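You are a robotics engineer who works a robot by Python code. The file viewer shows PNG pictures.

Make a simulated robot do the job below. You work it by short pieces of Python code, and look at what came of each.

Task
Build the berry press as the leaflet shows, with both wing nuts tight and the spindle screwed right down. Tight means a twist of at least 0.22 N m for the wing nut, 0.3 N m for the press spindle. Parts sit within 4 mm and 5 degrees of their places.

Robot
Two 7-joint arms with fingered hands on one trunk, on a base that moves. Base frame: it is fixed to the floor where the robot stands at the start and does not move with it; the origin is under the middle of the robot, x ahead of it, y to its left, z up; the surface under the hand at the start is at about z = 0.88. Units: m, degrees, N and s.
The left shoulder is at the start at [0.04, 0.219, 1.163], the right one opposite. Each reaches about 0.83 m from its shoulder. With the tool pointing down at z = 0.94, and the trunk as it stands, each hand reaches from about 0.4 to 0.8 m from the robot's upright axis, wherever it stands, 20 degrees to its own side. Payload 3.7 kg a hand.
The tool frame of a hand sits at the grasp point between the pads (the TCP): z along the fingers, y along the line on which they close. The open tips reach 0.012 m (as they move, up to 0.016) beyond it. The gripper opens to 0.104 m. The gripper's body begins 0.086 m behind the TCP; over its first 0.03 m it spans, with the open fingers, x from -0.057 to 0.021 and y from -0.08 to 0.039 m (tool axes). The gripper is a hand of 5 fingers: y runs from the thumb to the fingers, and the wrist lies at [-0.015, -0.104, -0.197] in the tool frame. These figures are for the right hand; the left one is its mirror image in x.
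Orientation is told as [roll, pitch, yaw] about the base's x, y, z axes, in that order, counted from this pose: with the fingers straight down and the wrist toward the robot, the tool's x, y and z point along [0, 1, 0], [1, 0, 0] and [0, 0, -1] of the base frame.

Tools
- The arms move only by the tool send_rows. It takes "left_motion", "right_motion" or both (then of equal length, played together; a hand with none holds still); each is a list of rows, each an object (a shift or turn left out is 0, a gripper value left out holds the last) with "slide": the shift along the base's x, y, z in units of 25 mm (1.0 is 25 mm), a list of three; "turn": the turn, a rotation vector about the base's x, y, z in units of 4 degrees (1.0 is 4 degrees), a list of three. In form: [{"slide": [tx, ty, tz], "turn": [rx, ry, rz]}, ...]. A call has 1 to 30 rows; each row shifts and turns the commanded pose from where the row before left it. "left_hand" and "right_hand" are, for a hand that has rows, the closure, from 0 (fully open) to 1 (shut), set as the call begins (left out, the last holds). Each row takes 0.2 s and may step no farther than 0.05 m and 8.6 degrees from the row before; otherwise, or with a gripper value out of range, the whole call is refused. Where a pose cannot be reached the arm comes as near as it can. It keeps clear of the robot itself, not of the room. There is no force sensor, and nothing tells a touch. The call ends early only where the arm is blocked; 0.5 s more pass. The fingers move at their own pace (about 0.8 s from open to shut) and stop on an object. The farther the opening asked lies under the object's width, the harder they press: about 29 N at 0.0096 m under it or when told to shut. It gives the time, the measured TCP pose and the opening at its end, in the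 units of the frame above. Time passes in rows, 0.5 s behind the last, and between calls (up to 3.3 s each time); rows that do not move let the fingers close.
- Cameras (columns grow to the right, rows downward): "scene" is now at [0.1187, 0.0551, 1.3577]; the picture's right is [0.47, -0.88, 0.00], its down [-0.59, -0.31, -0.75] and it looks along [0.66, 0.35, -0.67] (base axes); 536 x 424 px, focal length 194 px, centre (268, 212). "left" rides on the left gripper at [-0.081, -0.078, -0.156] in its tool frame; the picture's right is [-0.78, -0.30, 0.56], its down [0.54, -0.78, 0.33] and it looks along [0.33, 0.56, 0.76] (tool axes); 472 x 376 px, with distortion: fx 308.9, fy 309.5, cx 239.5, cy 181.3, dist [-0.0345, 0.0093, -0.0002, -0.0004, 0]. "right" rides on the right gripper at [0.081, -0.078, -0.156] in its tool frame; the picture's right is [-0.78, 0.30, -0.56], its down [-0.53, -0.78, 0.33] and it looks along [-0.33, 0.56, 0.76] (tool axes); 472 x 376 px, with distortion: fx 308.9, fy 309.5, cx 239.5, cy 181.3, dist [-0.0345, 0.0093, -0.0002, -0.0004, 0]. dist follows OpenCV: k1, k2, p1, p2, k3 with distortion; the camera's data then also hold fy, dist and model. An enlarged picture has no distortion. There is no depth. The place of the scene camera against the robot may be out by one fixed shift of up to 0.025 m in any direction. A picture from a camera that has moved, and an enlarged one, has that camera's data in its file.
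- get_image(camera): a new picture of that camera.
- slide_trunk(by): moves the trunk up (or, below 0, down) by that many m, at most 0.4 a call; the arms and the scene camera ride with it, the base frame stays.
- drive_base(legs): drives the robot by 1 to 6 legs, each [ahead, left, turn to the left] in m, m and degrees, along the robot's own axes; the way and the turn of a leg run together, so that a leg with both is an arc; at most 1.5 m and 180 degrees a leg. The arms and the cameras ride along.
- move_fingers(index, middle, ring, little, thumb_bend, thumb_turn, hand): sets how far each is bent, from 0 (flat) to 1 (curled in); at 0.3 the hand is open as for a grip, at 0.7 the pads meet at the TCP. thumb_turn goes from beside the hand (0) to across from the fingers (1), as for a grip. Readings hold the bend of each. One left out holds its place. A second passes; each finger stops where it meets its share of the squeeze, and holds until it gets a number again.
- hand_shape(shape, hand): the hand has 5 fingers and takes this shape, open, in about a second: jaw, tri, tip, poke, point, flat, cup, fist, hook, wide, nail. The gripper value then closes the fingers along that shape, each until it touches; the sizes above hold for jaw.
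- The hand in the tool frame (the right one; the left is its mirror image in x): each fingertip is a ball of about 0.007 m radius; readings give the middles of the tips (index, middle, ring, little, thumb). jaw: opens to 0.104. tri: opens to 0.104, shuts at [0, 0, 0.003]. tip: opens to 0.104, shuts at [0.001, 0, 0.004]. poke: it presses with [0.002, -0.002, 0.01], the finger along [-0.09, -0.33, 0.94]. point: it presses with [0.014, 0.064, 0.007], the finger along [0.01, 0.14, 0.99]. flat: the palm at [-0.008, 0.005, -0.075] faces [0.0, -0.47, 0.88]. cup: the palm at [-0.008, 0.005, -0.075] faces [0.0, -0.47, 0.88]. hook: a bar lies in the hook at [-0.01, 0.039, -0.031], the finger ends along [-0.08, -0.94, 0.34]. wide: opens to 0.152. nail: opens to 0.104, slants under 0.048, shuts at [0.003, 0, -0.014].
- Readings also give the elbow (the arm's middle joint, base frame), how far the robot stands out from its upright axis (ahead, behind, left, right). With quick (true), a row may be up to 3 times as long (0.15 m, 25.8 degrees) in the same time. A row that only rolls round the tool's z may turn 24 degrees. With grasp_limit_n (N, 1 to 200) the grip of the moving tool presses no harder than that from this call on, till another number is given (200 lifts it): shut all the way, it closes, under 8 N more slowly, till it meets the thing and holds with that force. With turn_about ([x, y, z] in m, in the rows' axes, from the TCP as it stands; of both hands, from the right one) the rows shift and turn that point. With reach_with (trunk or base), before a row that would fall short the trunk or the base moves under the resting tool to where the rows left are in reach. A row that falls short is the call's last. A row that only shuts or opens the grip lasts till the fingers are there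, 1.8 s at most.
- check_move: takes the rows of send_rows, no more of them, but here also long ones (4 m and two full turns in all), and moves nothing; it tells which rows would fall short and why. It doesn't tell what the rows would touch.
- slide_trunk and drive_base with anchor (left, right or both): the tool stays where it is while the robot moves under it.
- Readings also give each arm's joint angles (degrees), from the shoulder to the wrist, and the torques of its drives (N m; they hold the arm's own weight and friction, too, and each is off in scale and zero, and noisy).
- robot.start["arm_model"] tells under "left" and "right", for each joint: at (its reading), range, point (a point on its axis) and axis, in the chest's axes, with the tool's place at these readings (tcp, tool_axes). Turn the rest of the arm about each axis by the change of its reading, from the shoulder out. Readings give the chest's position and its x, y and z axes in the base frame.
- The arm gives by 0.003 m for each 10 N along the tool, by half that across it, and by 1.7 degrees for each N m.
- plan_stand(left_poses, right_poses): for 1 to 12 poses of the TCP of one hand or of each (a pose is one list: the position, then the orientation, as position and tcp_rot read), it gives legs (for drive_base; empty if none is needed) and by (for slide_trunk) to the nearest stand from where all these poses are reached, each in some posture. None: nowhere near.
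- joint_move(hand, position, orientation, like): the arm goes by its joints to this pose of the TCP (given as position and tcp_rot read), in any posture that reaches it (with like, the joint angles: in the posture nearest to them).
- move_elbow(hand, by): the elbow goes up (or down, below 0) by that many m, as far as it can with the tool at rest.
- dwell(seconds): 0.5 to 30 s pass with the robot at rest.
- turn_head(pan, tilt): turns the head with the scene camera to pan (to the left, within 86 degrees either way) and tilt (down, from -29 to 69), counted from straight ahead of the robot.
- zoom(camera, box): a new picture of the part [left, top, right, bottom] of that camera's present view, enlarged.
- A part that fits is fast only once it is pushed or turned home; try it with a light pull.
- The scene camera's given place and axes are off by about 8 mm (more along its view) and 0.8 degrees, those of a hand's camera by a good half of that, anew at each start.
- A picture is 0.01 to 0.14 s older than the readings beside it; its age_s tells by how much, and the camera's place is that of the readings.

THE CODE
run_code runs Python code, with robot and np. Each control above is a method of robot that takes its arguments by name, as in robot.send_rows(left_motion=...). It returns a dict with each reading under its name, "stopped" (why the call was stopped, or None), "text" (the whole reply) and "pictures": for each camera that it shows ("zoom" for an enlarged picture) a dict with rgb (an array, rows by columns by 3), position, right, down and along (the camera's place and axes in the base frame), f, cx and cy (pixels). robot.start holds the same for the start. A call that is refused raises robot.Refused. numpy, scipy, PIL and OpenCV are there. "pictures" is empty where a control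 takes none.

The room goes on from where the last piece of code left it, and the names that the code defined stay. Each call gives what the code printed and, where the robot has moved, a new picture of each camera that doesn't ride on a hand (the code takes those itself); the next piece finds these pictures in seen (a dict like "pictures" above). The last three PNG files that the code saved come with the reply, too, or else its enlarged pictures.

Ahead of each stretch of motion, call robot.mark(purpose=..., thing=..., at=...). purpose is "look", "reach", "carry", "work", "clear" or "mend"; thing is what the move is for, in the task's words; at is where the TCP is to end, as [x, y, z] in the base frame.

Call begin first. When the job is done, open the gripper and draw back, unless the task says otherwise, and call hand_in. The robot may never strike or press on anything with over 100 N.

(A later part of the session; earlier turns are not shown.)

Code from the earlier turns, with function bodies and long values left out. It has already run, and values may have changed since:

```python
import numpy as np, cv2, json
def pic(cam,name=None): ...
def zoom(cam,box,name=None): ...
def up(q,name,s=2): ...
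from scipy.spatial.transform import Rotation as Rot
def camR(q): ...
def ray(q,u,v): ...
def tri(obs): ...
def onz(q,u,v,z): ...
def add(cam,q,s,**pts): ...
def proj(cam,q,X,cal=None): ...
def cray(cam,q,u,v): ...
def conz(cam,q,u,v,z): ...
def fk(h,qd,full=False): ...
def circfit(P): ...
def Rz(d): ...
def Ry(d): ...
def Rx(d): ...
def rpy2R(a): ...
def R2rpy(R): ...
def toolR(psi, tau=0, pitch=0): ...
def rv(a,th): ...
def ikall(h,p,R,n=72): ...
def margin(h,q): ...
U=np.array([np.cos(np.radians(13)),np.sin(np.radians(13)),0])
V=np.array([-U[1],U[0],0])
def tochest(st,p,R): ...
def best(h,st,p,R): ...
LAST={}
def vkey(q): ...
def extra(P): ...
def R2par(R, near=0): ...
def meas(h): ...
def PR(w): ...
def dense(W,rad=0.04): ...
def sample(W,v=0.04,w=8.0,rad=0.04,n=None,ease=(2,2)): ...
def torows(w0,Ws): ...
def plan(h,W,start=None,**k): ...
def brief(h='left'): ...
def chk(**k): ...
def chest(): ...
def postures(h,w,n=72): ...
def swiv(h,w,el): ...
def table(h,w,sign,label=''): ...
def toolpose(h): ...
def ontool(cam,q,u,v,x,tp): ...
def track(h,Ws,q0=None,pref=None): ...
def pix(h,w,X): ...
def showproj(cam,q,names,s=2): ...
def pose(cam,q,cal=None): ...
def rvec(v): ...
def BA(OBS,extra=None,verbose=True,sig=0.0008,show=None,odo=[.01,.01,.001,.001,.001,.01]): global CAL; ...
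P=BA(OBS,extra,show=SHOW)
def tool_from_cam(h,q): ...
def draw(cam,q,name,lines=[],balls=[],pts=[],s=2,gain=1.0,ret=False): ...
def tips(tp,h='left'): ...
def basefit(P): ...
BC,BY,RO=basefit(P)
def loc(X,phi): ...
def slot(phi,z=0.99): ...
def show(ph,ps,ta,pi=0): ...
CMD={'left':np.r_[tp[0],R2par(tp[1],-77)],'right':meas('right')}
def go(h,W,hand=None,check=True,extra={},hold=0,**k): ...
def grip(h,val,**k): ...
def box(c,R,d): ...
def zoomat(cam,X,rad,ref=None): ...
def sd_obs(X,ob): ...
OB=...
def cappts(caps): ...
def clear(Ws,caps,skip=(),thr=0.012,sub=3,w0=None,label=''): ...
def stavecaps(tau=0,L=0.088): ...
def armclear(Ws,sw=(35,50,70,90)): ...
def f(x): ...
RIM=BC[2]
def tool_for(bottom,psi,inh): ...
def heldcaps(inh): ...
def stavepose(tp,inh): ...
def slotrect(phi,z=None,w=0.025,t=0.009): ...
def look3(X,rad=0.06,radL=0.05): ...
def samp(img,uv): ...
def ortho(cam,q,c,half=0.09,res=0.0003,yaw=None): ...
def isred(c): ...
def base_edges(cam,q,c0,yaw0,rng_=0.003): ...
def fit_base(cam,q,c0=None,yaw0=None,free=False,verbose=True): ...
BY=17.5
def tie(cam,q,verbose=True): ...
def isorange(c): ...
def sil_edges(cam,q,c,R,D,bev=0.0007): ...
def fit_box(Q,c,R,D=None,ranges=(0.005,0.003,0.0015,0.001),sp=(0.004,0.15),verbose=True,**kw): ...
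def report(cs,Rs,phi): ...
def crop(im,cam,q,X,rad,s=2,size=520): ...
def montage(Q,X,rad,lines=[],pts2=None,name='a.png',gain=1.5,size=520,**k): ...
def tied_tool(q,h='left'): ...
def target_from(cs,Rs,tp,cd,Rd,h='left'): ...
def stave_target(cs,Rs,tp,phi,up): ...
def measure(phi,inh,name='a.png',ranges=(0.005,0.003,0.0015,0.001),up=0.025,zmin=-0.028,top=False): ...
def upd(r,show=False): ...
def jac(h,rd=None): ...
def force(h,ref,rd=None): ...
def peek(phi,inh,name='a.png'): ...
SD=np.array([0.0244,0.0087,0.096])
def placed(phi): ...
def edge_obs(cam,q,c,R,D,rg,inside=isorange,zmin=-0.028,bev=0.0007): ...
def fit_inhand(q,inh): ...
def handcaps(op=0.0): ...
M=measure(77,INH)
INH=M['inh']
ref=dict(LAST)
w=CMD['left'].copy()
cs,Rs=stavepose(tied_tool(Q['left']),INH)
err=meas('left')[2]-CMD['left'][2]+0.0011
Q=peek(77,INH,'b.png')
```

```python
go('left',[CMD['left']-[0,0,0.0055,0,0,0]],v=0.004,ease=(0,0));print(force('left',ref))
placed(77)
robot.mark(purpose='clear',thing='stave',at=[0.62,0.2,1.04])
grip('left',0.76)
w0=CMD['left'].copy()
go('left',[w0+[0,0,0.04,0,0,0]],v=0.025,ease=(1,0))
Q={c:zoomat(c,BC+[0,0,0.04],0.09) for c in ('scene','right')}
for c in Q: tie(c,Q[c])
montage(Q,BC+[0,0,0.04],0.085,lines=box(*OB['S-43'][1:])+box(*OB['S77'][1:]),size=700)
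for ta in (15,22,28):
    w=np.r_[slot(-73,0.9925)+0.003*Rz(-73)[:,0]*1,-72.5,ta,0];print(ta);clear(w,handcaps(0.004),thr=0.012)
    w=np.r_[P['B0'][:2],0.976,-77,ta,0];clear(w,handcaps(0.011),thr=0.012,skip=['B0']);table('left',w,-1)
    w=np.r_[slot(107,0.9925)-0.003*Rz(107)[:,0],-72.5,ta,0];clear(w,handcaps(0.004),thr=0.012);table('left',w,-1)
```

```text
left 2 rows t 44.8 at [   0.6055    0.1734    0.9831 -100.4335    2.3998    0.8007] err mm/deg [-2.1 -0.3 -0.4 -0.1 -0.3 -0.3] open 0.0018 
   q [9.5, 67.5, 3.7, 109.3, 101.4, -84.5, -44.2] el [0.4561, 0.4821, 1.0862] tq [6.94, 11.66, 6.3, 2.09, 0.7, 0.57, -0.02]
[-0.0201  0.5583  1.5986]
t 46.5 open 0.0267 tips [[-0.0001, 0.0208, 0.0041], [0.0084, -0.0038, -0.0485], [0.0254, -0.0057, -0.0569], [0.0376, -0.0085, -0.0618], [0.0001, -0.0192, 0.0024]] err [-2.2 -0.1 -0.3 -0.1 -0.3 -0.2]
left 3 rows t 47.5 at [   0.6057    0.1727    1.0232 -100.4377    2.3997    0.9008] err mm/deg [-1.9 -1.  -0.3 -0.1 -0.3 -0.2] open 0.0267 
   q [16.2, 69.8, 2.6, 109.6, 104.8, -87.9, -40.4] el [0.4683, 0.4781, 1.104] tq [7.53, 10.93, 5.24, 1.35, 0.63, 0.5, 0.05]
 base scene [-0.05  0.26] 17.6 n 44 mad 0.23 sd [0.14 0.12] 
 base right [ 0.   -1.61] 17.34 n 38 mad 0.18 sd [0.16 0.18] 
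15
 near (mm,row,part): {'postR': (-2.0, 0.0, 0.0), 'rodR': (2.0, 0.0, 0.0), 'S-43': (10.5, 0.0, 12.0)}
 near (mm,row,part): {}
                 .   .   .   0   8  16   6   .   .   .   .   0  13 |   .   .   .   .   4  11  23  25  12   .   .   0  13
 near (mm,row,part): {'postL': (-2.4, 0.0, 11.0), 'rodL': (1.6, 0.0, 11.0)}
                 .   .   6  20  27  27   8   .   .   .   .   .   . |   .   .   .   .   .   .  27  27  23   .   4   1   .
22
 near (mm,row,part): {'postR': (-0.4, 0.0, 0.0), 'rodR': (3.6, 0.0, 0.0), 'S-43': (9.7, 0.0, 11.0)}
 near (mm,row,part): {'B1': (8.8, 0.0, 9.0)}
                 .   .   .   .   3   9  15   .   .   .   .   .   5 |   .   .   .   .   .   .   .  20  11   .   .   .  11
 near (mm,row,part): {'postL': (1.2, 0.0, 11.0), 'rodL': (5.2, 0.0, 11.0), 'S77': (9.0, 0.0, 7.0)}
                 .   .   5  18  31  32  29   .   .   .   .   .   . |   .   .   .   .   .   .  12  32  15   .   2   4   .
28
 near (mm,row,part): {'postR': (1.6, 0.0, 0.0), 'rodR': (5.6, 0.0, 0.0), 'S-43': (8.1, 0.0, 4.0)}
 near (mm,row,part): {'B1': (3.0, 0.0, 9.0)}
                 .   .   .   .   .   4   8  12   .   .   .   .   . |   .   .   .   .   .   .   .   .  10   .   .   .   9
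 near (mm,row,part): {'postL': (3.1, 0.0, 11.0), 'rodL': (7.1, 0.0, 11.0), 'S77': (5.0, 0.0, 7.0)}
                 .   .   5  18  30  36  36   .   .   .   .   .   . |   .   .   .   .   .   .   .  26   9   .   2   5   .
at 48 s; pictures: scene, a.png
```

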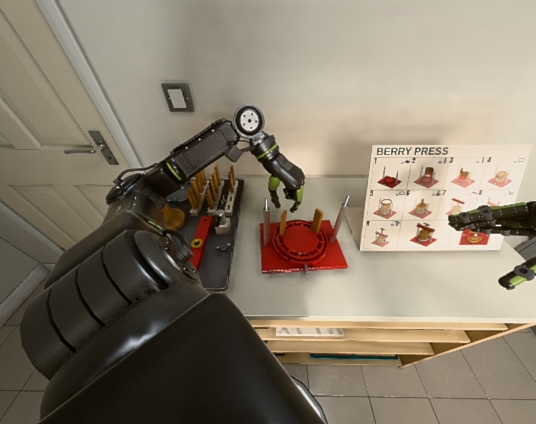

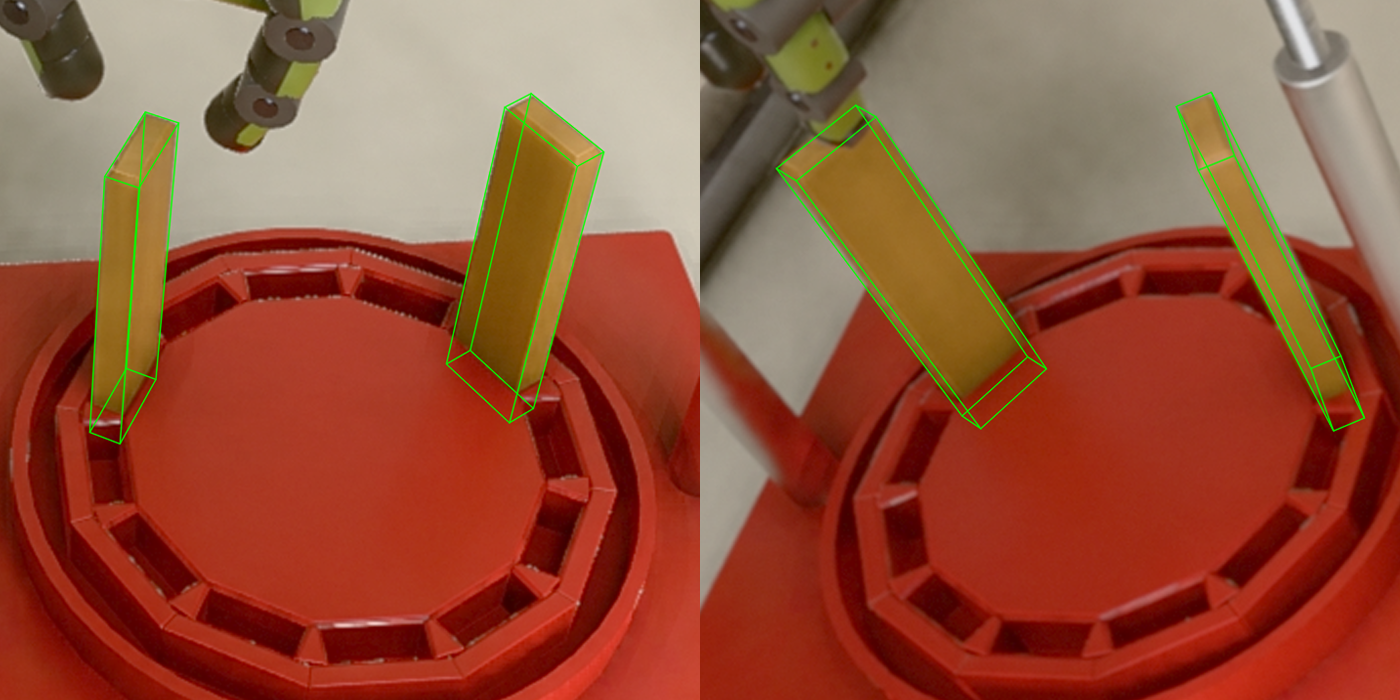

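```python
def pickpose(n,tau=0,pitch=0,dx=0.0,depth=0.009):
    R=toolR(-77,tau,pitch);pinch=P[n]+U*dx-[0,0,depth+0.0035]
    return np.r_[pinch-R@[-0.001,-0.0025,0.0035],-77,tau,pitch]
def inh_nom(n,w):
    p,R=PR(w);return R.T@(P[n]-[0,0,SD[2]/2]-p),R.T@toolR(-77)
for ta,pi,dx in ((22,0,0.005),(22,5,0.005),(18,6,0.005),(15,8,0.005)):
    w=pickpose('B0',ta,pi,dx,0.008);inh=inh_nom('B0',w);print(ta,pi,dx)
    clear(w,handcaps(0.011),thr=0.012,skip=['B0']);table('left',w,-1)
    w1=tool_for(slot(-73,RIM-0.013),-72.5,inh);clear(w1,handcaps(0.004),thr=0.012)
    rows,Ws=plan('left',[w+[0,-0.03,0.05,0,0,0],w],start=CMD['left']);print(chk(left_motion=rows).split('\n')[0])
print(swiv('left',meas('left'),np.array(LAST['left_elbow'])))
```

```text
22 0 0.005
 near (mm,row,part): {'B1': (9.5, 0.0, 9.0)}
                 .   .   .   .   3   9  15   .   .   .   .   .   3 |   .   .   .   .   .   .   .  19  10   .   .   .  11
 near (mm,row,part): {'postR': (4.5, 0.0, 0.0), 'rodR': (8.5, 0.0, 0.0), 'S-43': (5.0, 0.0, 12.0)}
every row is in reach
22 5 0.005
 near (mm,row,part): {'B1': (9.3, 0.0, 9.0)}
                 .   .   .   .   4  10  15   .   .   .   .   .   3 |   .   .   .   .   .   .   .  18   7   .   .   2  15
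 near (mm,row,part): {'postR': (7.6, 0.0, 0.0), 'rodR': (11.6, 0.0, 0.0), 'S-43': (5.3, 0.0, 12.0)}
every row is in reach
18 6 0.005
 near (mm,row,part): {}
                 .   .   .   1   7  14  19   .   .   .   .   3   8 |   .   .   .   .   .   .   9  19   6   .   .   4  16
 near (mm,row,part): {'postR': (6.5, 0.0, 0.0), 'rodR': (10.5, 0.0, 0.0), 'S-43': (5.2, 0.0, 12.0)}
every row is in reach
15 8 0.005
 near (mm,row,part): {}
                 .   .   .   3  10  16  13   .   .   .   .   6  12 |   .   .   .   .   4   8  21  18   4   .   .   6  19
 near (mm,row,part): {'postR': (6.7, 0.0, 0.0), 'rodR': (10.7, 0.0, 0.0), 'S-43': (5.2, 0.0, 12.0)}
every row is in reach
63.00873815783077
at 48 s; pictures: scene
```

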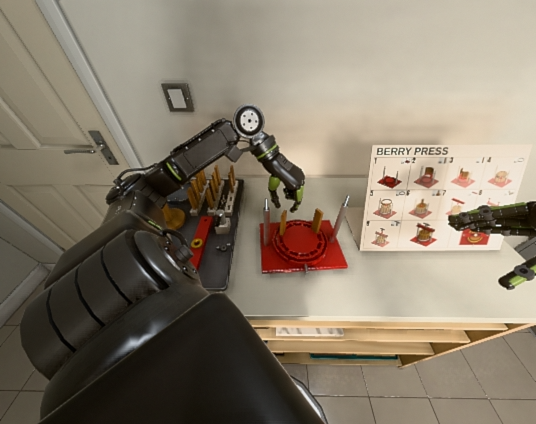

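```python
def f3(w): return [round(float(x),4) for x in w[:3]]
def reach(n,tau=0,pitch=0,dx=0.0,depth=0.009,via=[],hand=0.72,rad=0.04):
    w=pickpose(n,tau,pitch,dx,depth)+np.r_[PICKOFF,0,0,0]
    W=list(via)+[w+[0,0,0.05,0,0,0],w]
    rows,Ws=plan('left',W,start=CMD['left'],rad=rad,v=0.045,ease=(2,3))
    o=clear(Ws[:-1],handcaps(0.012),w0=CMD['left'],thr=0.010,skip=[n],label='reach')
    o2=clear(Ws,handcaps(0.012),w0=CMD['left'],thr=0.005,skip=[k for k in OB if k!=n],label='own')
    assert all(v[0]>3 for v in list(o.values())+list(o2.values()))
    robot.mark(purpose='reach',thing='stave',at=f3(w))
    go('left',W,hand=hand,rad=rad,v=0.045,ease=(2,3))
    return at_stave(n,inh_nom(n,pickpose(n,tau,pitch,dx,depth)))
def at_stave(n,inh):
    q=zoom('left',[190,160,360,320]);tp=tool_from_cam('left',q)
    c0=P[n]-[0,0,0.04];D=np.array([SD[0],SD[1],0.08])
    cs,Rs,pts=fit_box({'left':q},c0,toolR(-77),D=D,ranges=(0.004,0.002,0.001),sp=(0.0015,0.002),zmin=-1,verbose=True)
    o,d=pose('left',q)[0],None;top=cs+[0,0,0.04];d=(top-o)/(top-o)[2];top=top+d*(P[n][2]-top[2])
    want=tp[0]+tp[1]@(inh[0]-inh[1][:,2]*SD[2]/2);e=top-want
    print(' stave top minus wanted (u,v,z) mm',np.round([e@U*1e3,e@V*1e3,e[2]*1e3],1))
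    draw('left',q,'b.png',lines=box(cs,Rs,D),balls=[tips(tp)[i] for i in (0,4)],gain=1.4);return inh,e
PICKOFF=np.array([0.0005,0.0,0.001])
INH,e=reach('B0',20,5,0.004,0.008,via=[np.r_[0.65,0.27,1.06,-92,8,2]])
```

```text
reach near (mm,row,part): {}
own near (mm,row,part): {}
left 10 rows t 49.9 at [  0.678    0.442    0.9768 -77.2268  19.4347   4.8786] err mm/deg [-1.4 -1.4 -1.2 -0.2 -0.6 -0.1] open 0.028 
   q [-12.3, 75.8, 29.8, 53.3, 113.6, -104.7, -70.1] el [0.4355, 0.5179, 1.136] tq [3.71, 16.77, 4.85, 2.2, 0.87, 0.02, 0.02]
 fit {'l0': (16, -0.02), 'l1': (4, 0.82), 'l2': (21, -0.06)} mad 0.05
 stave top minus wanted (u,v,z) mm [-0.3  0.8 -0.9]
at 50 s; pictures: scene, b.png
```

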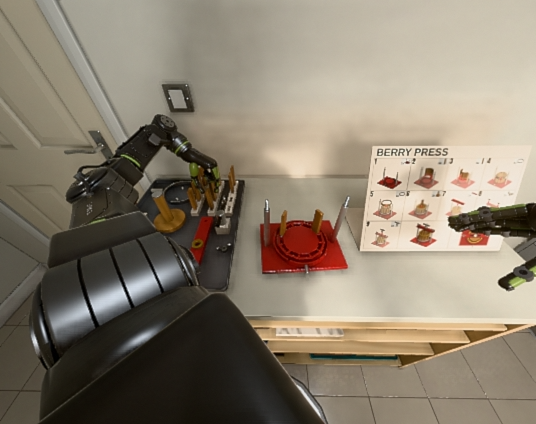

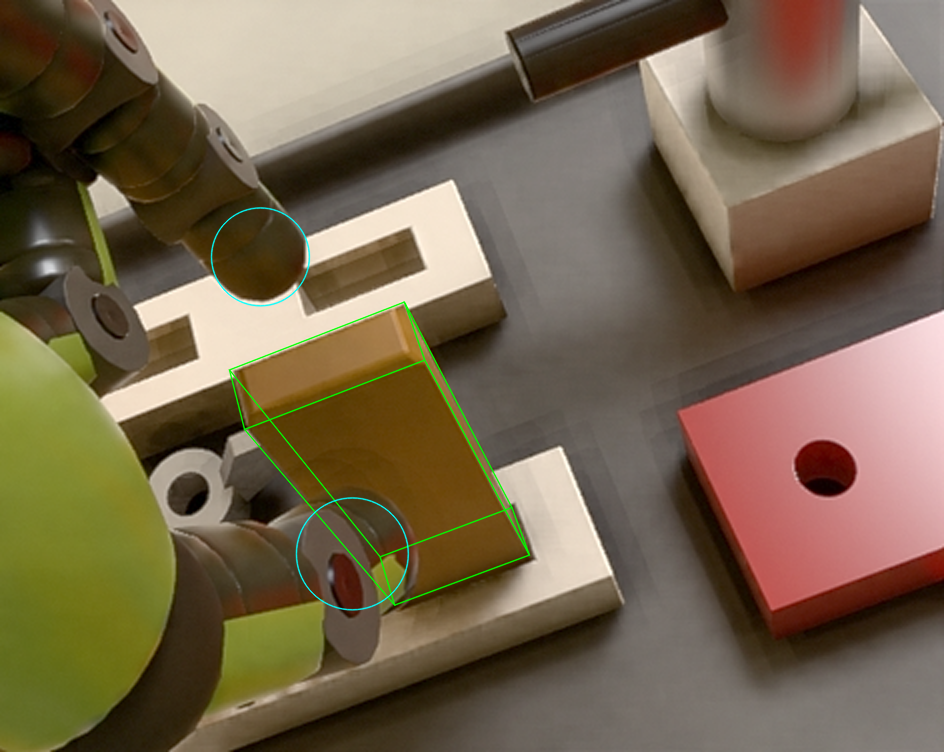

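```python
def take(n,inh,phi,lift=0.036):
    grip('left',1.0,grasp_limit_n=14);del OB[n]
    robot.mark(purpose='carry',thing='stave',at=f3(slot(phi,0.993)))
    go('left',[CMD['left']+[0,0,lift,0,0,0]],v=0.016,ease=(1,0));print(LAST['left_fingertips'][0],LAST['left_fingertips'][4])
    q=zoom('left',[190,160,380,340]);inh,cs,Rs,pts=fit_inhand(q,inh)
    draw('left',q,'b.png',lines=box(cs,Rs,SD),gain=1.4);return inh
print(np.round(INH[0]*1000,1),np.round(np.degrees(Rot.from_matrix(INH[1]).as_rotvec()),1))
INH=take('B0',INH,-73,0.04)
w1=tool_for(slot(-73,RIM-0.013),-72.5,INH);clear(w1,handcaps(0.004),thr=0.012);print(w1)
```

```text
[ 7.7 -5.6 39. ] [ 4.9 20.   0.9]
t 51.6 open 0.0047 tips [[-0.0009, 0.0075, 0.0038], [0.009, -0.0034, -0.0531], [0.0244, -0.0069, -0.0597], [0.0358, -0.0069, -0.0661], [0.0015, -0.0107, 0.0035]] err [-1.2 -1.1 -0.8 -0.  -0.6 -0.1]
left 4 rows t 52.9 at [  0.6773   0.4427   1.0168 -77.0915  19.4375   4.7726] err mm/deg [-2.1 -0.7 -1.2 -0.1 -0.6 -0.2] open 0.0023 
   q [-12.8, 77.5, 35.7, 54.9, 112.9, -108.5, -65.6] el [0.4384, 0.5154, 1.1467] tq [4.56, 16.96, 4.25, 1.87, 0.98, 0.01, 0.02]
[-0.0052, 0.008, 0.0045] [0.0009, -0.0092, 0.0028]
 fit {'l0': (5, 0.12), 'l1': (4, -0.11), 'l2': (44, -0.0)} mad 0.06
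 in hand [ 6.9 -4.8 39.6] [ 5.4 18.2  7. ]
 near (mm,row,part): {'postR': (8.2, 0.0, 0.0), 'S-43': (7.8, 0.0, 12.0)}
[  0.62     0.066    0.9934 -66.2067  18.4646   4.4764]
at 53 s; pictures: scene, b.png
```

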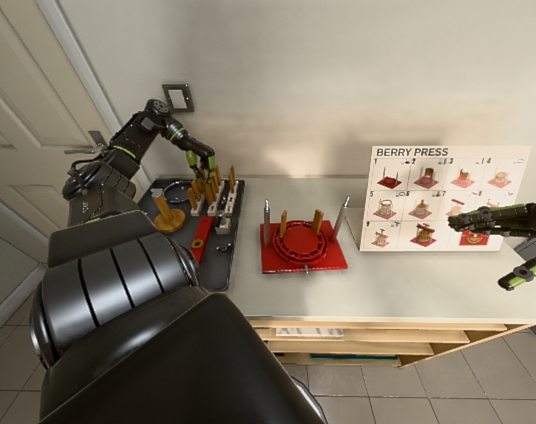

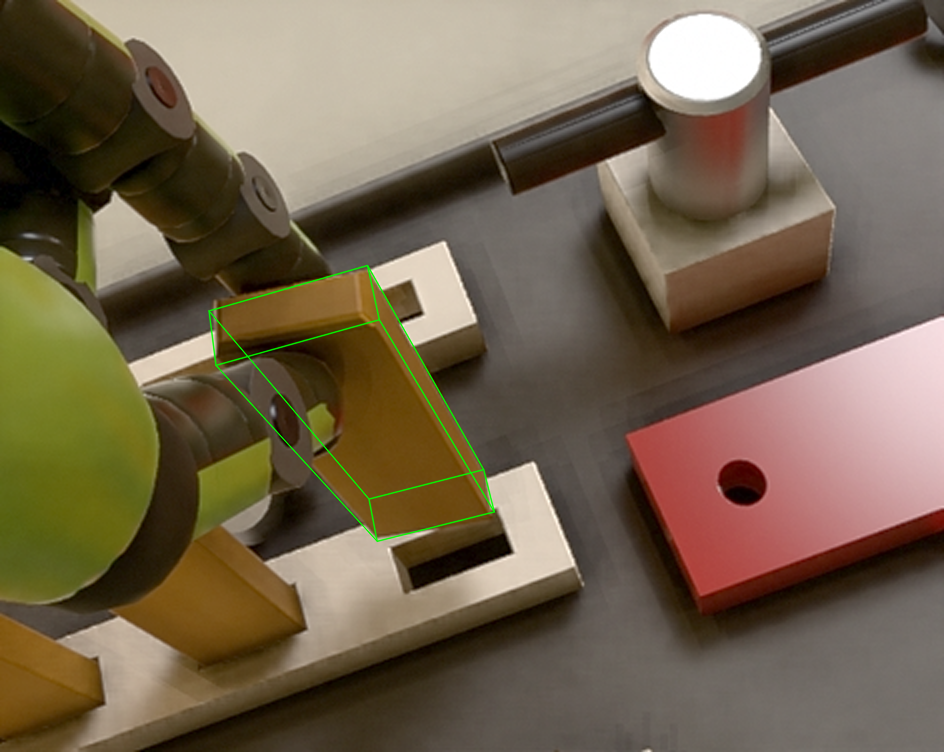

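```python
def carry(phi,ps,inh,via,side=0.0,radial=0.0,over=0.0,rad=0.04,up=0.008,v=0.042):
    off=Rz(phi+BY-17)@[radial,side,0]
    w1=tool_for(slot(phi,RIM+up)+off+PLOFF,ps+BY-17,inh);w0=CMD['left'].copy()
    W=[np.array(x,float) for x in via]+([w1+[0,0,over,0,0,0]] if over else [])+[w1]
    rows,Ws=plan('left',W,start=w0,rad=rad,v=v,ease=(2,3))
    o=clear(Ws,handcaps(),w0=w0,thr=0.012,label='hand');o2=clear(Ws,heldcaps(inh),w0=w0,thr=0.008,label='stave')
    assert all(x[0]>5 for x in o.values()) and all(x[0]>3 for k,x in o2.items() if not k.startswith('rack')),'tight'
    go('left',W,rad=rad,v=v,ease=(2,3));print(LAST['left_fingertips'][0],LAST['left_fingertips'][4])
    return measure(phi,inh)
PLOFF=np.array([-0.0005,0.0,0.001])
M=carry(-73,-73,INH,[[0.672,0.36,1.06,-76,19,5],[0.645,0.2,1.112,-70,19,5]],side=-0.003,over=0.097,rad=[0.05,0.05,0.02])
```

```text
hand near (mm,row,part): {'postR': (8.9, 15.0, 0.0), 'S-43': (10.9, 15.0, 12.0)}
stave near (mm,row,part): {'S-43': (6.3, 11.7, 2.0)}
left 15 rows t 56.3 at [  0.6153   0.0654   1.013  -66.266   17.9569   4.1   ] err mm/deg [-1.4  0.3 -2.4 -0.1 -0.5 -0.4] open 0.0021 
   q [-40.2, 111.4, 27.1, 111.7, 127.2, -30.5, -11.6] el [0.5028, 0.4478, 1.2843] tq [9.74, 7.98, 5.87, -1.35, 0.29, 0.64, 0.06]
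[-0.0031, 0.0079, 0.0037] [0.0019, -0.0102, 0.0031]
 base left [-1.51  0.38] 17.91 n 17 mad 0.15 sd [0.2  0.16] 
 base scene [-0.1   0.32] 17.62 n 42 mad 0.19 sd [0.14 0.12] 
 base right [-0.   -1.51] 17.3 n 34 mad 0.14 sd [0.15 0.18] 
 fit {'l1': (4, -0.44), 'l2': (38, -0.17), 'r0': (11, 0.14), 'r1': (4, -0.06), 'r2': (71, 0.29), 's0': (10, -0.96), 's1': (4, -0.27), 's2': (45, 0.15)} mad 0.19
 bottom off (radial,tangent,up) mm [9.8  2.2  6.73]  lean deg (radial,tangent) [-6.67 -1.42] yaw -14.45
 in hand [ 9.5  0.2 39.5] [ 0.9 18.9 22.1] top z 1.0204
at 56 s; pictures: scene, a.png
```

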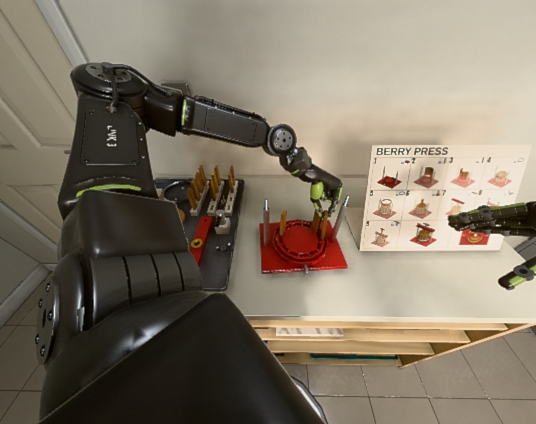

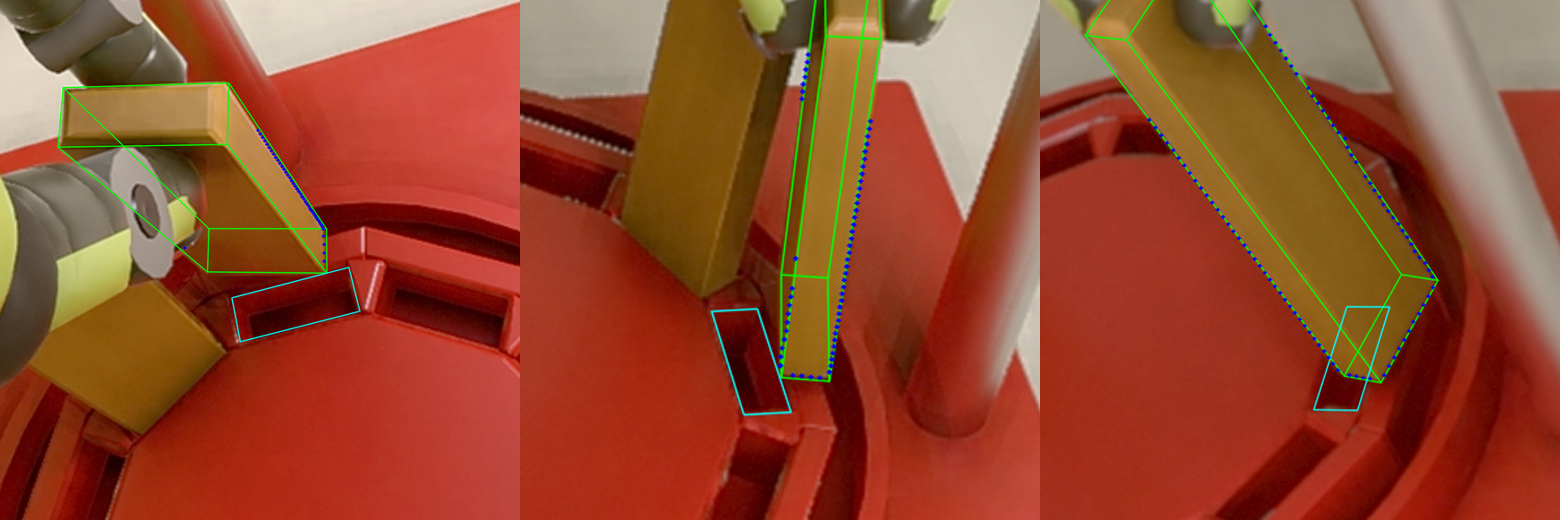

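```python
cs,Rs,pts=fit_box(M['Q'],M['cs'],M['Rs'],ranges=(0.002,0.001,0.001));report(cs,Rs,-73);M['cs'],M['Rs']=cs,Rs
tp=M['tp'];INH=(tp[1].T@(cs-tp[0]),tp[1].T@Rs)
w=stave_target(cs,Rs,tp,-73,0.004);print(w,np.round(w-CMD['left'],4))
w1=tool_for(slot(-73,RIM-0.013),-72.5,INH);clear(w1,handcaps(0.004),thr=0.012);print(w1)
for ft in np.array(LAST['left_fingertips'])[[0,1,4]]: print(Rs.T@(tp[0]+tp[1]@ft-cs))
Q=look3(tp[0],0.05,0.05)
montage(Q,tp[0],0.05,lines=box(cs,Rs,SD),size=620,gain=1.8)
```

```text
fit {'l1': (4, -0.33), 'l2': (38, -0.11), 'r0': (11, 0.14), 'r1': (4, -0.09), 'r2': (70, 0.33), 's0': (5, 0.08), 's1': (4, -0.29), 's2': (46, 0.15)} mad 0.16
 bottom off (radial,tangent,up) mm [9.66 2.36 6.51]  lean deg (radial,tangent) [-6.5  -1.56] yaw -13.87
[  0.6167   0.0657   1.0132 -50.2259  19.1725  -2.5673] [ 0.0001  0.0006 -0.0021 15.9808  0.7079 -7.0437]
 near (mm,row,part): {'postR': (10.7, 0.0, 1.0), 'S-43': (10.0, 0.0, 1.0)}
[  0.6177   0.0661   0.994  -50.3447  18.792   -2.7284]
[ 0.003   0.009  -0.0378]
[ 0.0301 -0.0088 -0.0936]
[ 0.001  -0.0097 -0.0376]
at 56 s; pictures: a.png
```

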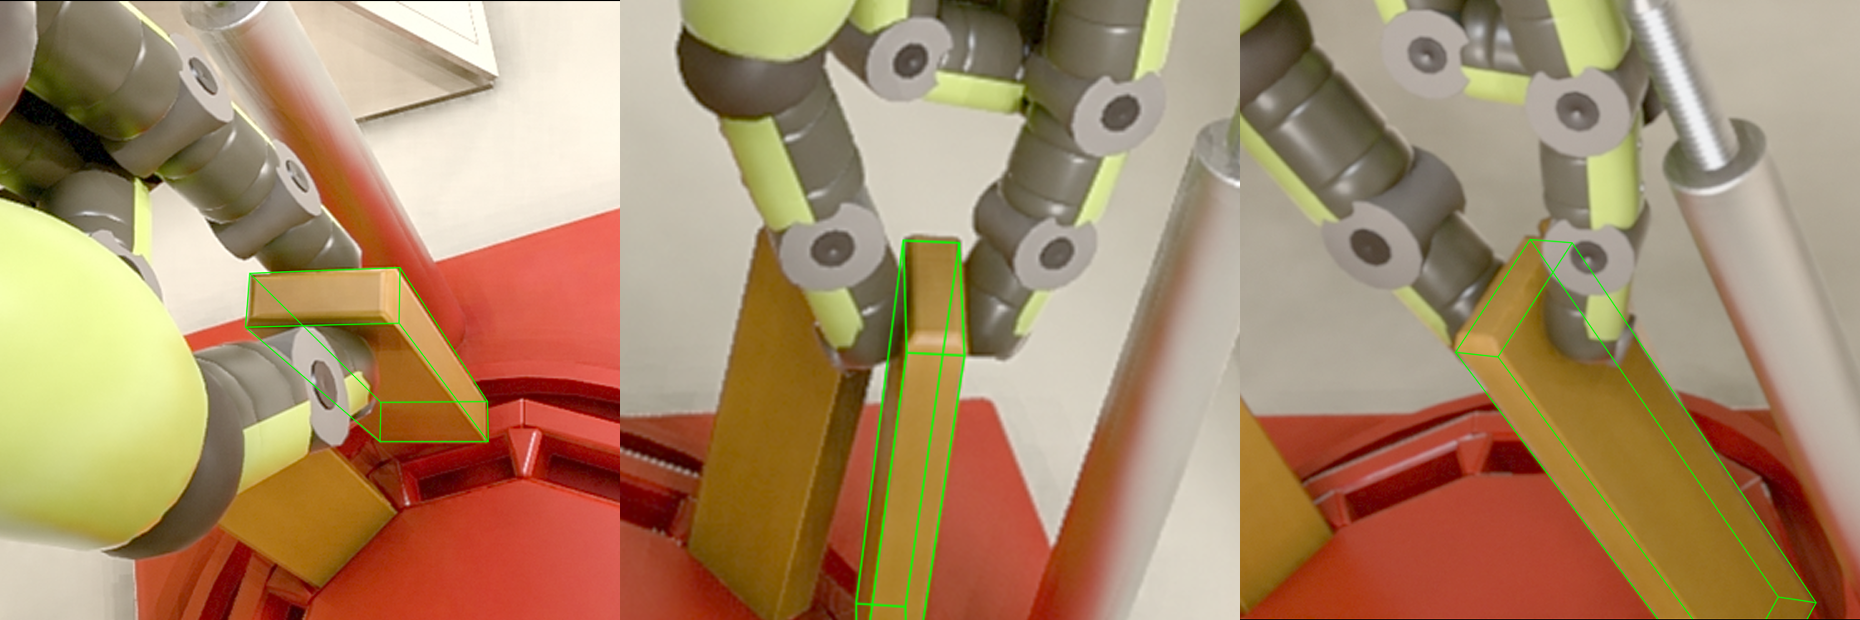

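```python
go('left',[w],v=0.01,w=5,ease=(1,1));print(LAST['left_fingertips'][0],LAST['left_fingertips'][4])
M=measure(-73,INH)
```

```text
left 5 rows t 57.7 at [  0.6156   0.0655   1.0121 -50.4541  18.6815  -2.6391] err mm/deg [-1.1 -0.2 -1.1 -0.2 -0.5 -0.1] open 0.0022 
   q [-31.3, 121.9, 14.0, 115.6, 119.8, -22.6, 13.7] el [0.4972, 0.4208, 1.3384] tq [9.3, 8.38, 5.2, -1.74, 0.09, 0.67, 0.04]
[-0.0031, 0.0079, 0.0037] [0.0001, -0.01, 0.0027]
 base left [-1.64 -0.16] 17.75 n 19 mad 0.23 sd [0.19 0.16] 
 base scene [0.04 0.29] 17.61 n 41 mad 0.21 sd [0.15 0.13] 
 base right [ 0.11 -1.42] 17.38 n 32 mad 0.21 sd [0.17 0.17] 
 fit {'l1': (4, -0.43), 'l2': (39, -0.04), 'r0': (3, 0.21), 'r1': (4, 0.09), 'r2': (69, 0.25), 's0': (1, -0.39), 's1': (4, 0.02), 's2': (51, 0.24)} mad 0.22
 bottom off (radial,tangent,up) mm [ 0.64 -3.01  5.51]  lean deg (radial,tangent) [0.05 1.11] yaw -0.11
 in hand [ 8.2 -0.  40.6] [ 1.5 17.9 21.6] top z 1.0199
at 58 s; pictures: scene, a.png
```

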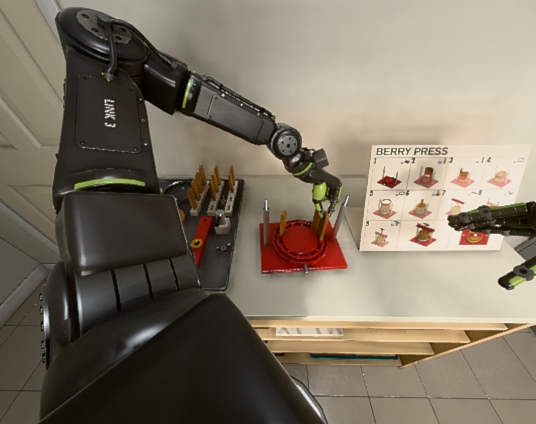

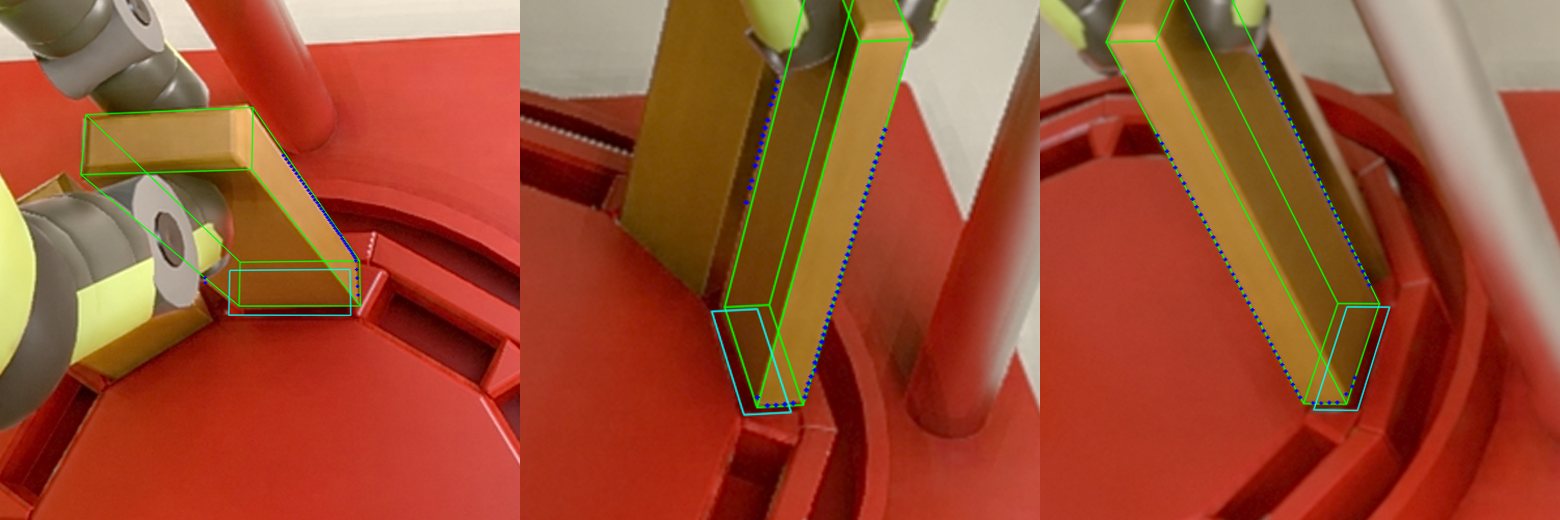

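```python
def enter(M,phi,depth=0.004,top=0.0025):
    w=stave_target(M['cs'],M['Rs'],M['tp'],phi,top);print(np.round(w-CMD['left'],4))
    go('left',[w,w-[0,0,top+depth,0,0,0]],v=0.004,w=3,ease=(0,0),rad=0.001)
    return peek(phi,M['inh'])
INH=M['inh'];ref=dict(LAST);Q=enter(M,-73);print(force('left',ref))
```

```text
[ 0.001   0.0011 -0.0029 -0.0443 -1.0041  0.493 ]
left 3 rows t 58.6 at [  0.6157   0.0649   1.0072 -50.651   17.8919  -1.7864] err mm/deg [-2.  -1.9  3.4 -0.4 -0.3  0.3] open 0.0026 
   q [-31.7, 122.9, 12.9, 116.0, 118.2, -20.2, 14.8] el [0.5, 0.4179, 1.3424] tq [5.6, 7.16, 3.04, -0.44, -0.14, -0.34, -0.16]
 bottom off (radial,tangent,up) mm [ 1.99 -0.81  1.17]  lean deg (radial,tangent) [-0.36 -0.03] yaw -0.12
[-0.9811  0.1873 -7.8708]
at 59 s; pictures: scene, a.png
```

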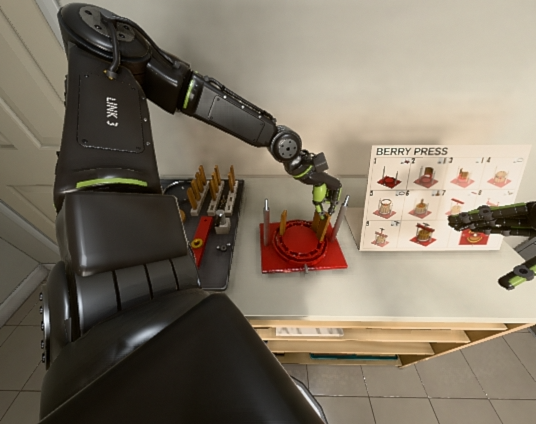

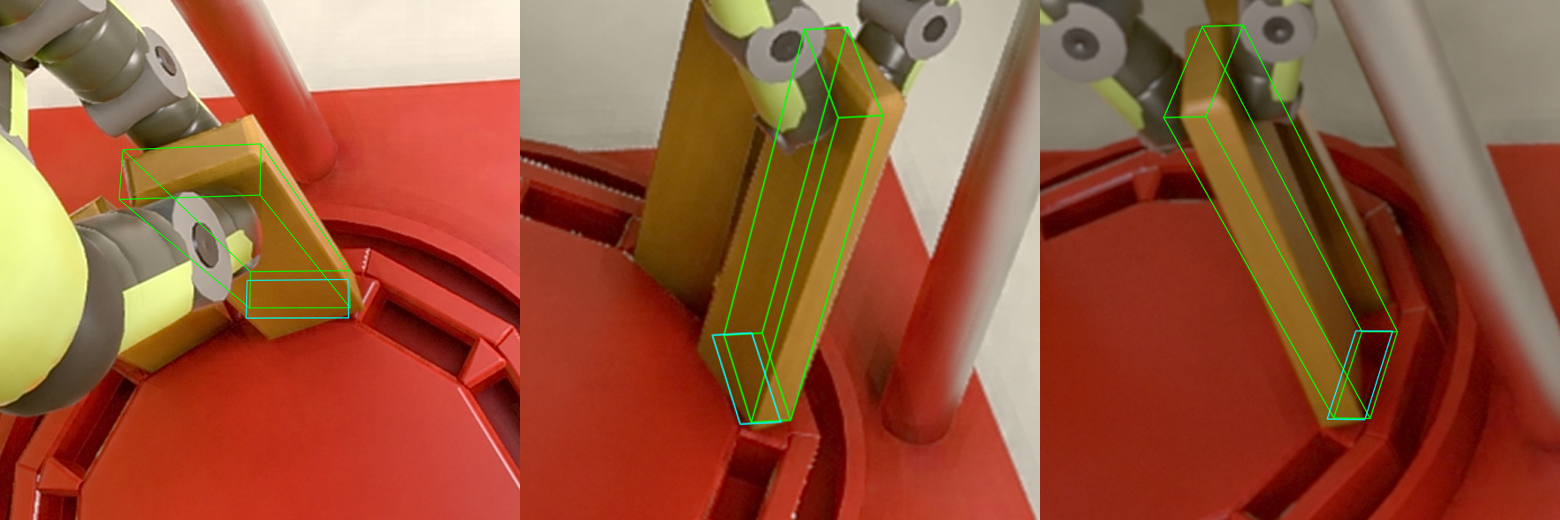

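```python
print(LAST['left_fingertips'][0],LAST['left_fingertips'][4])
robot.mark(purpose='mend',thing='stave',at=f3(CMD['left']+[0,0,0.009,0,0,0]))
go('left',[CMD['left']+[0,0,0.009,0,0,0]],v=0.005,ease=(0,0),hold=1);print(LAST['left_fingertips'][0],LAST['left_fingertips'][4],LAST['left_bend'])
INHb=(INH[0]+[0,-0.002,-0.001],rvec(np.radians([4,18,10])))
M=measure(-73,INHb,ranges=(0.007,0.005,0.003,0.0015,0.001))
```

```text
[-0.0031, 0.0079, 0.0037] [-0.0024, -0.0097, 0.003]
left 3 rows t 59.3 at [  0.6143   0.067    1.0122 -50.5219  17.8876  -2.2067] err mm/deg [-3.4  0.2 -0.6 -0.3 -0.3 -0.1] open 0.0026 
   q [-30.6, 122.5, 12.9, 116.1, 118.5, -21.6, 14.8] el [0.4985, 0.4184, 1.341] tq [9.79, 7.22, 5.2, -1.65, 0.17, 0.69, 0.01]
[-0.0031, 0.0079, 0.0037] [-0.0024, -0.0097, 0.003] [0.69, 1.0, 1.0, 1.0, 0.69, 1.0]
 base left [-1.42 -1.91] 17.46 n 17 mad 0.24 sd [0.26 0.18] 
 base scene [-0.06  0.29] 17.62 n 39 mad 0.23 sd [0.15 0.13] 
 base right [0.35 0.55] 17.55 n 33 mad 0.18 sd [0.17 0.18] 
 fit {'l0': (1, 0.49), 'l1': (4, 0.03), 'l2': (51, -0.01), 'r0': (2, -0.05), 'r1': (4, 0.03), 'r2': (68, 0.17), 's0': (3, 0.33), 's1': (4, -0.37), 's2': (67, 0.4)} mad 0.19
 bottom off (radial,tangent,up) mm [-4.79 -5.51  5.29]  lean deg (radial,tangent) [3.67 2.44] yaw 15.75
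 in hand [ 5.8 -2.4 40.2] [ 3.1 16.7  5. ] top z 1.0194
at 59 s; pictures: scene, a.png
```

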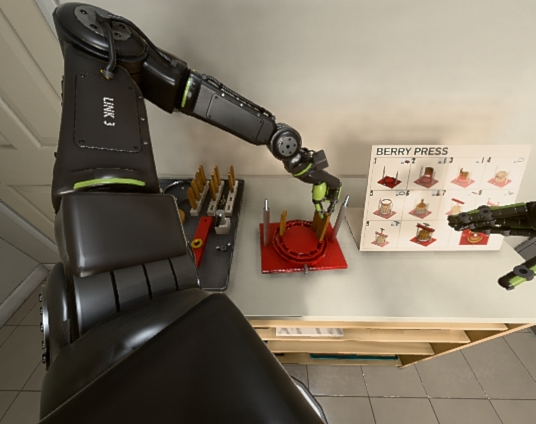

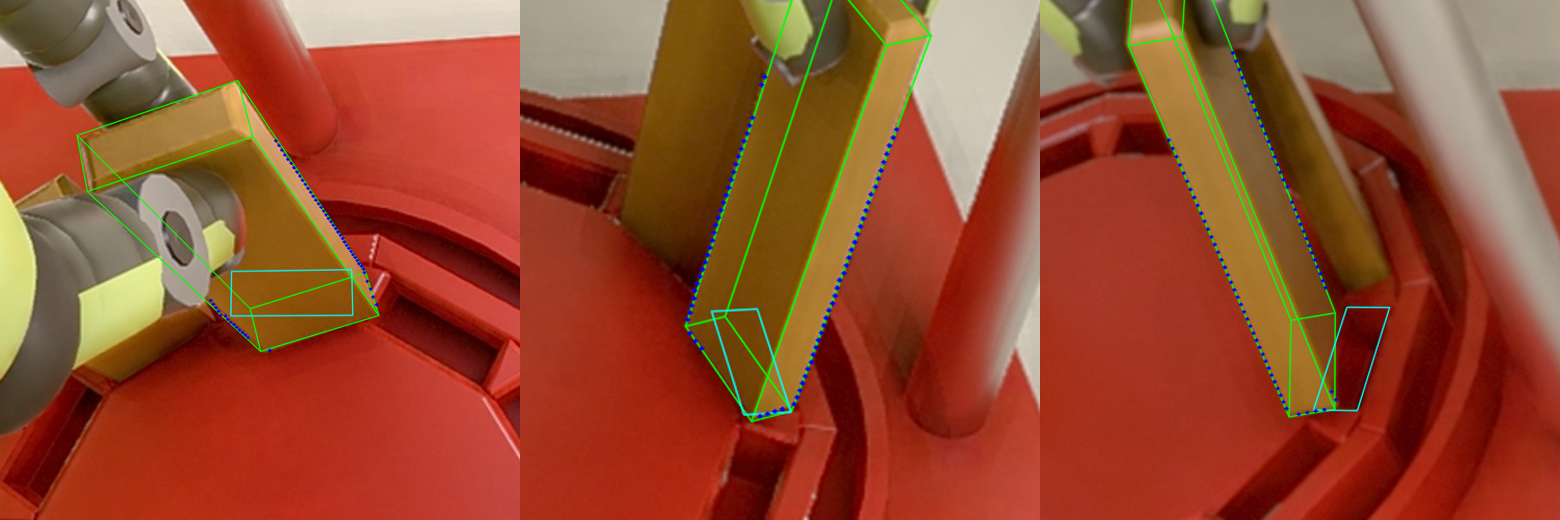

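```python
INH=M['inh'];w=stave_target(M['cs'],M['Rs'],M['tp'],-73,0.004);print(w)
w1=tool_for(slot(-73,RIM-0.013),-72.5,INH);clear(w1,handcaps(0.004),thr=0.012)
go('left',[w],v=0.01,w=5,ease=(1,1),extra={'grasp_limit_n':7},hold=3);print(LAST['left_fingertips'][0],LAST['left_fingertips'][4])
M=measure(-73,INH)
```

```text
[  0.6198   0.0666   1.012  -67.4435  17.2451   2.4501]
 near (mm,row,part): {'postR': (6.4, 0.0, 0.0), 'rodR': (10.4, 0.0, 0.0), 'S-43': (8.0, 0.0, 12.0)}
left 8 rows t 61.0 at [  0.6183   0.0658   1.0123 -67.2771  16.8904   1.9857] err mm/deg [-1.5 -0.8  0.3  0.2 -0.4 -0.5] open 0.0034 
   q [-42.1, 112.9, 29.2, 110.1, 127.2, -32.8, -12.4] el [0.5092, 0.4421, 1.2892] tq [9.89, 7.18, 6.18, -0.77, 0.26, 0.7, 0.05]
[-0.0018, 0.0077, 0.0041] [-0.0024, -0.0097, 0.003]
 base left [-1.53 -0.33] 17.78 n 17 mad 0.15 sd [0.19 0.17] 
 base scene [-0.01  0.26] 17.61 n 43 mad 0.17 sd [0.14 0.12] 
 base right [0.51 0.41] 17.46 n 34 mad 0.26 sd [0.16 0.18] 
 fit {'l1': (2, -0.22), 'l2': (38, -0.2), 'r0': (1, -0.12), 'r1': (4, 0.23), 'r2': (69, 0.32), 's0': (1, -0.87), 's1': (4, -0.14), 's2': (46, 0.45)} mad 0.28
 bottom off (radial,tangent,up) mm [0.83 2.94 4.71]  lean deg (radial,tangent) [ 0.03 -0.93] yaw 6.11
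 in hand [ 7.4 -2.4 39.3] [ 2.  17.9 -0.6] top z 1.0191
at 61 s; pictures: scene, a.png
```

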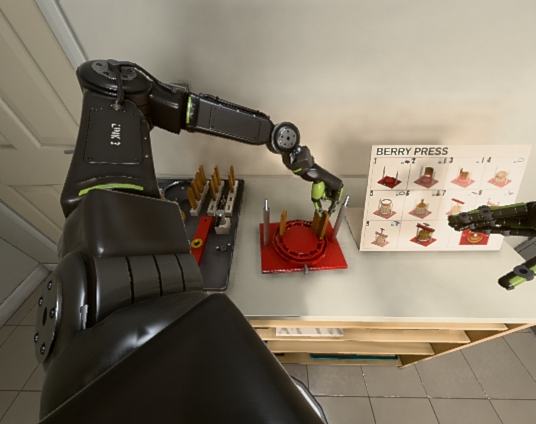

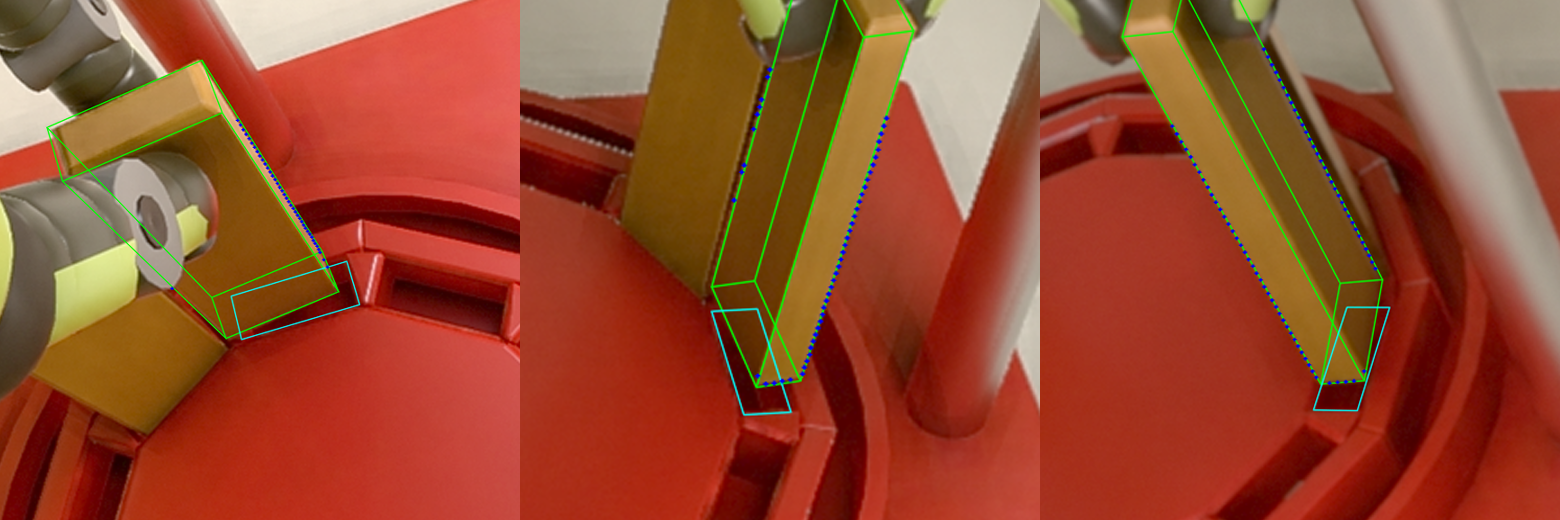

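```python
INH=M['inh'];w=stave_target(M['cs'],M['Rs'],M['tp'],-73,0.003);print(w)
w1=tool_for(slot(-73,RIM-0.013),-72.5,INH);clear(w1,handcaps(0.004),thr=0.012)
go('left',[w],v=0.01,w=4,ease=(1,1));print(LAST['left_fingertips'][0],LAST['left_fingertips'][4])
M=measure(-73,INH)
```

```text
[  0.6182   0.0664   1.0102 -73.5433  18.17     2.4004]
 near (mm,row,part): {'postR': (3.7, 0.0, 0.0), 'rodR': (7.7, 0.0, 0.0), 'S-43': (7.3, 0.0, 12.0)}
left 3 rows t 61.9 at [  0.6169   0.0664   1.0103 -73.7977  17.5866   2.3079] err mm/deg [-1.3 -0.   0.1 -0.3 -0.6 -0.1] open 0.0048 
   q [-47.9, 112.5, 35.1, 106.4, 133.5, -37.9, -23.3] el [0.5137, 0.4404, 1.2783] tq [9.86, 7.48, 6.74, -1.12, 0.51, 0.48, 0.03]
[-0.0018, 0.0077, 0.0041] [-0.0029, -0.0098, 0.0027]
 base left [-0.67 -1.71] 17.7 n 13 mad 0.17 sd [0.23 0.18] 
 base scene [-0.01  0.23] 17.62 n 44 mad 0.20 sd [0.14 0.13] 
 base right [0.43 0.35] 17.36 n 34 mad 0.23 sd [0.17 0.17] 
 fit {'l1': (3, -0.17), 'l2': (38, -0.07), 'r0': (2, -0.45), 'r1': (4, 0.11), 'r2': (69, 0.48), 's0': (1, -0.43), 's1': (4, -0.0), 's2': (56, 0.36)} mad 0.35
 bottom off (radial,tangent,up) mm [-0.93  1.97  2.86]  lean deg (radial,tangent) [-0.15 -0.55] yaw -2.91
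 in hand [ 8.6 -2.4 40.2] [ 2.5 18.1  2. ] top z 1.0172
at 62 s; pictures: scene, a.png
```

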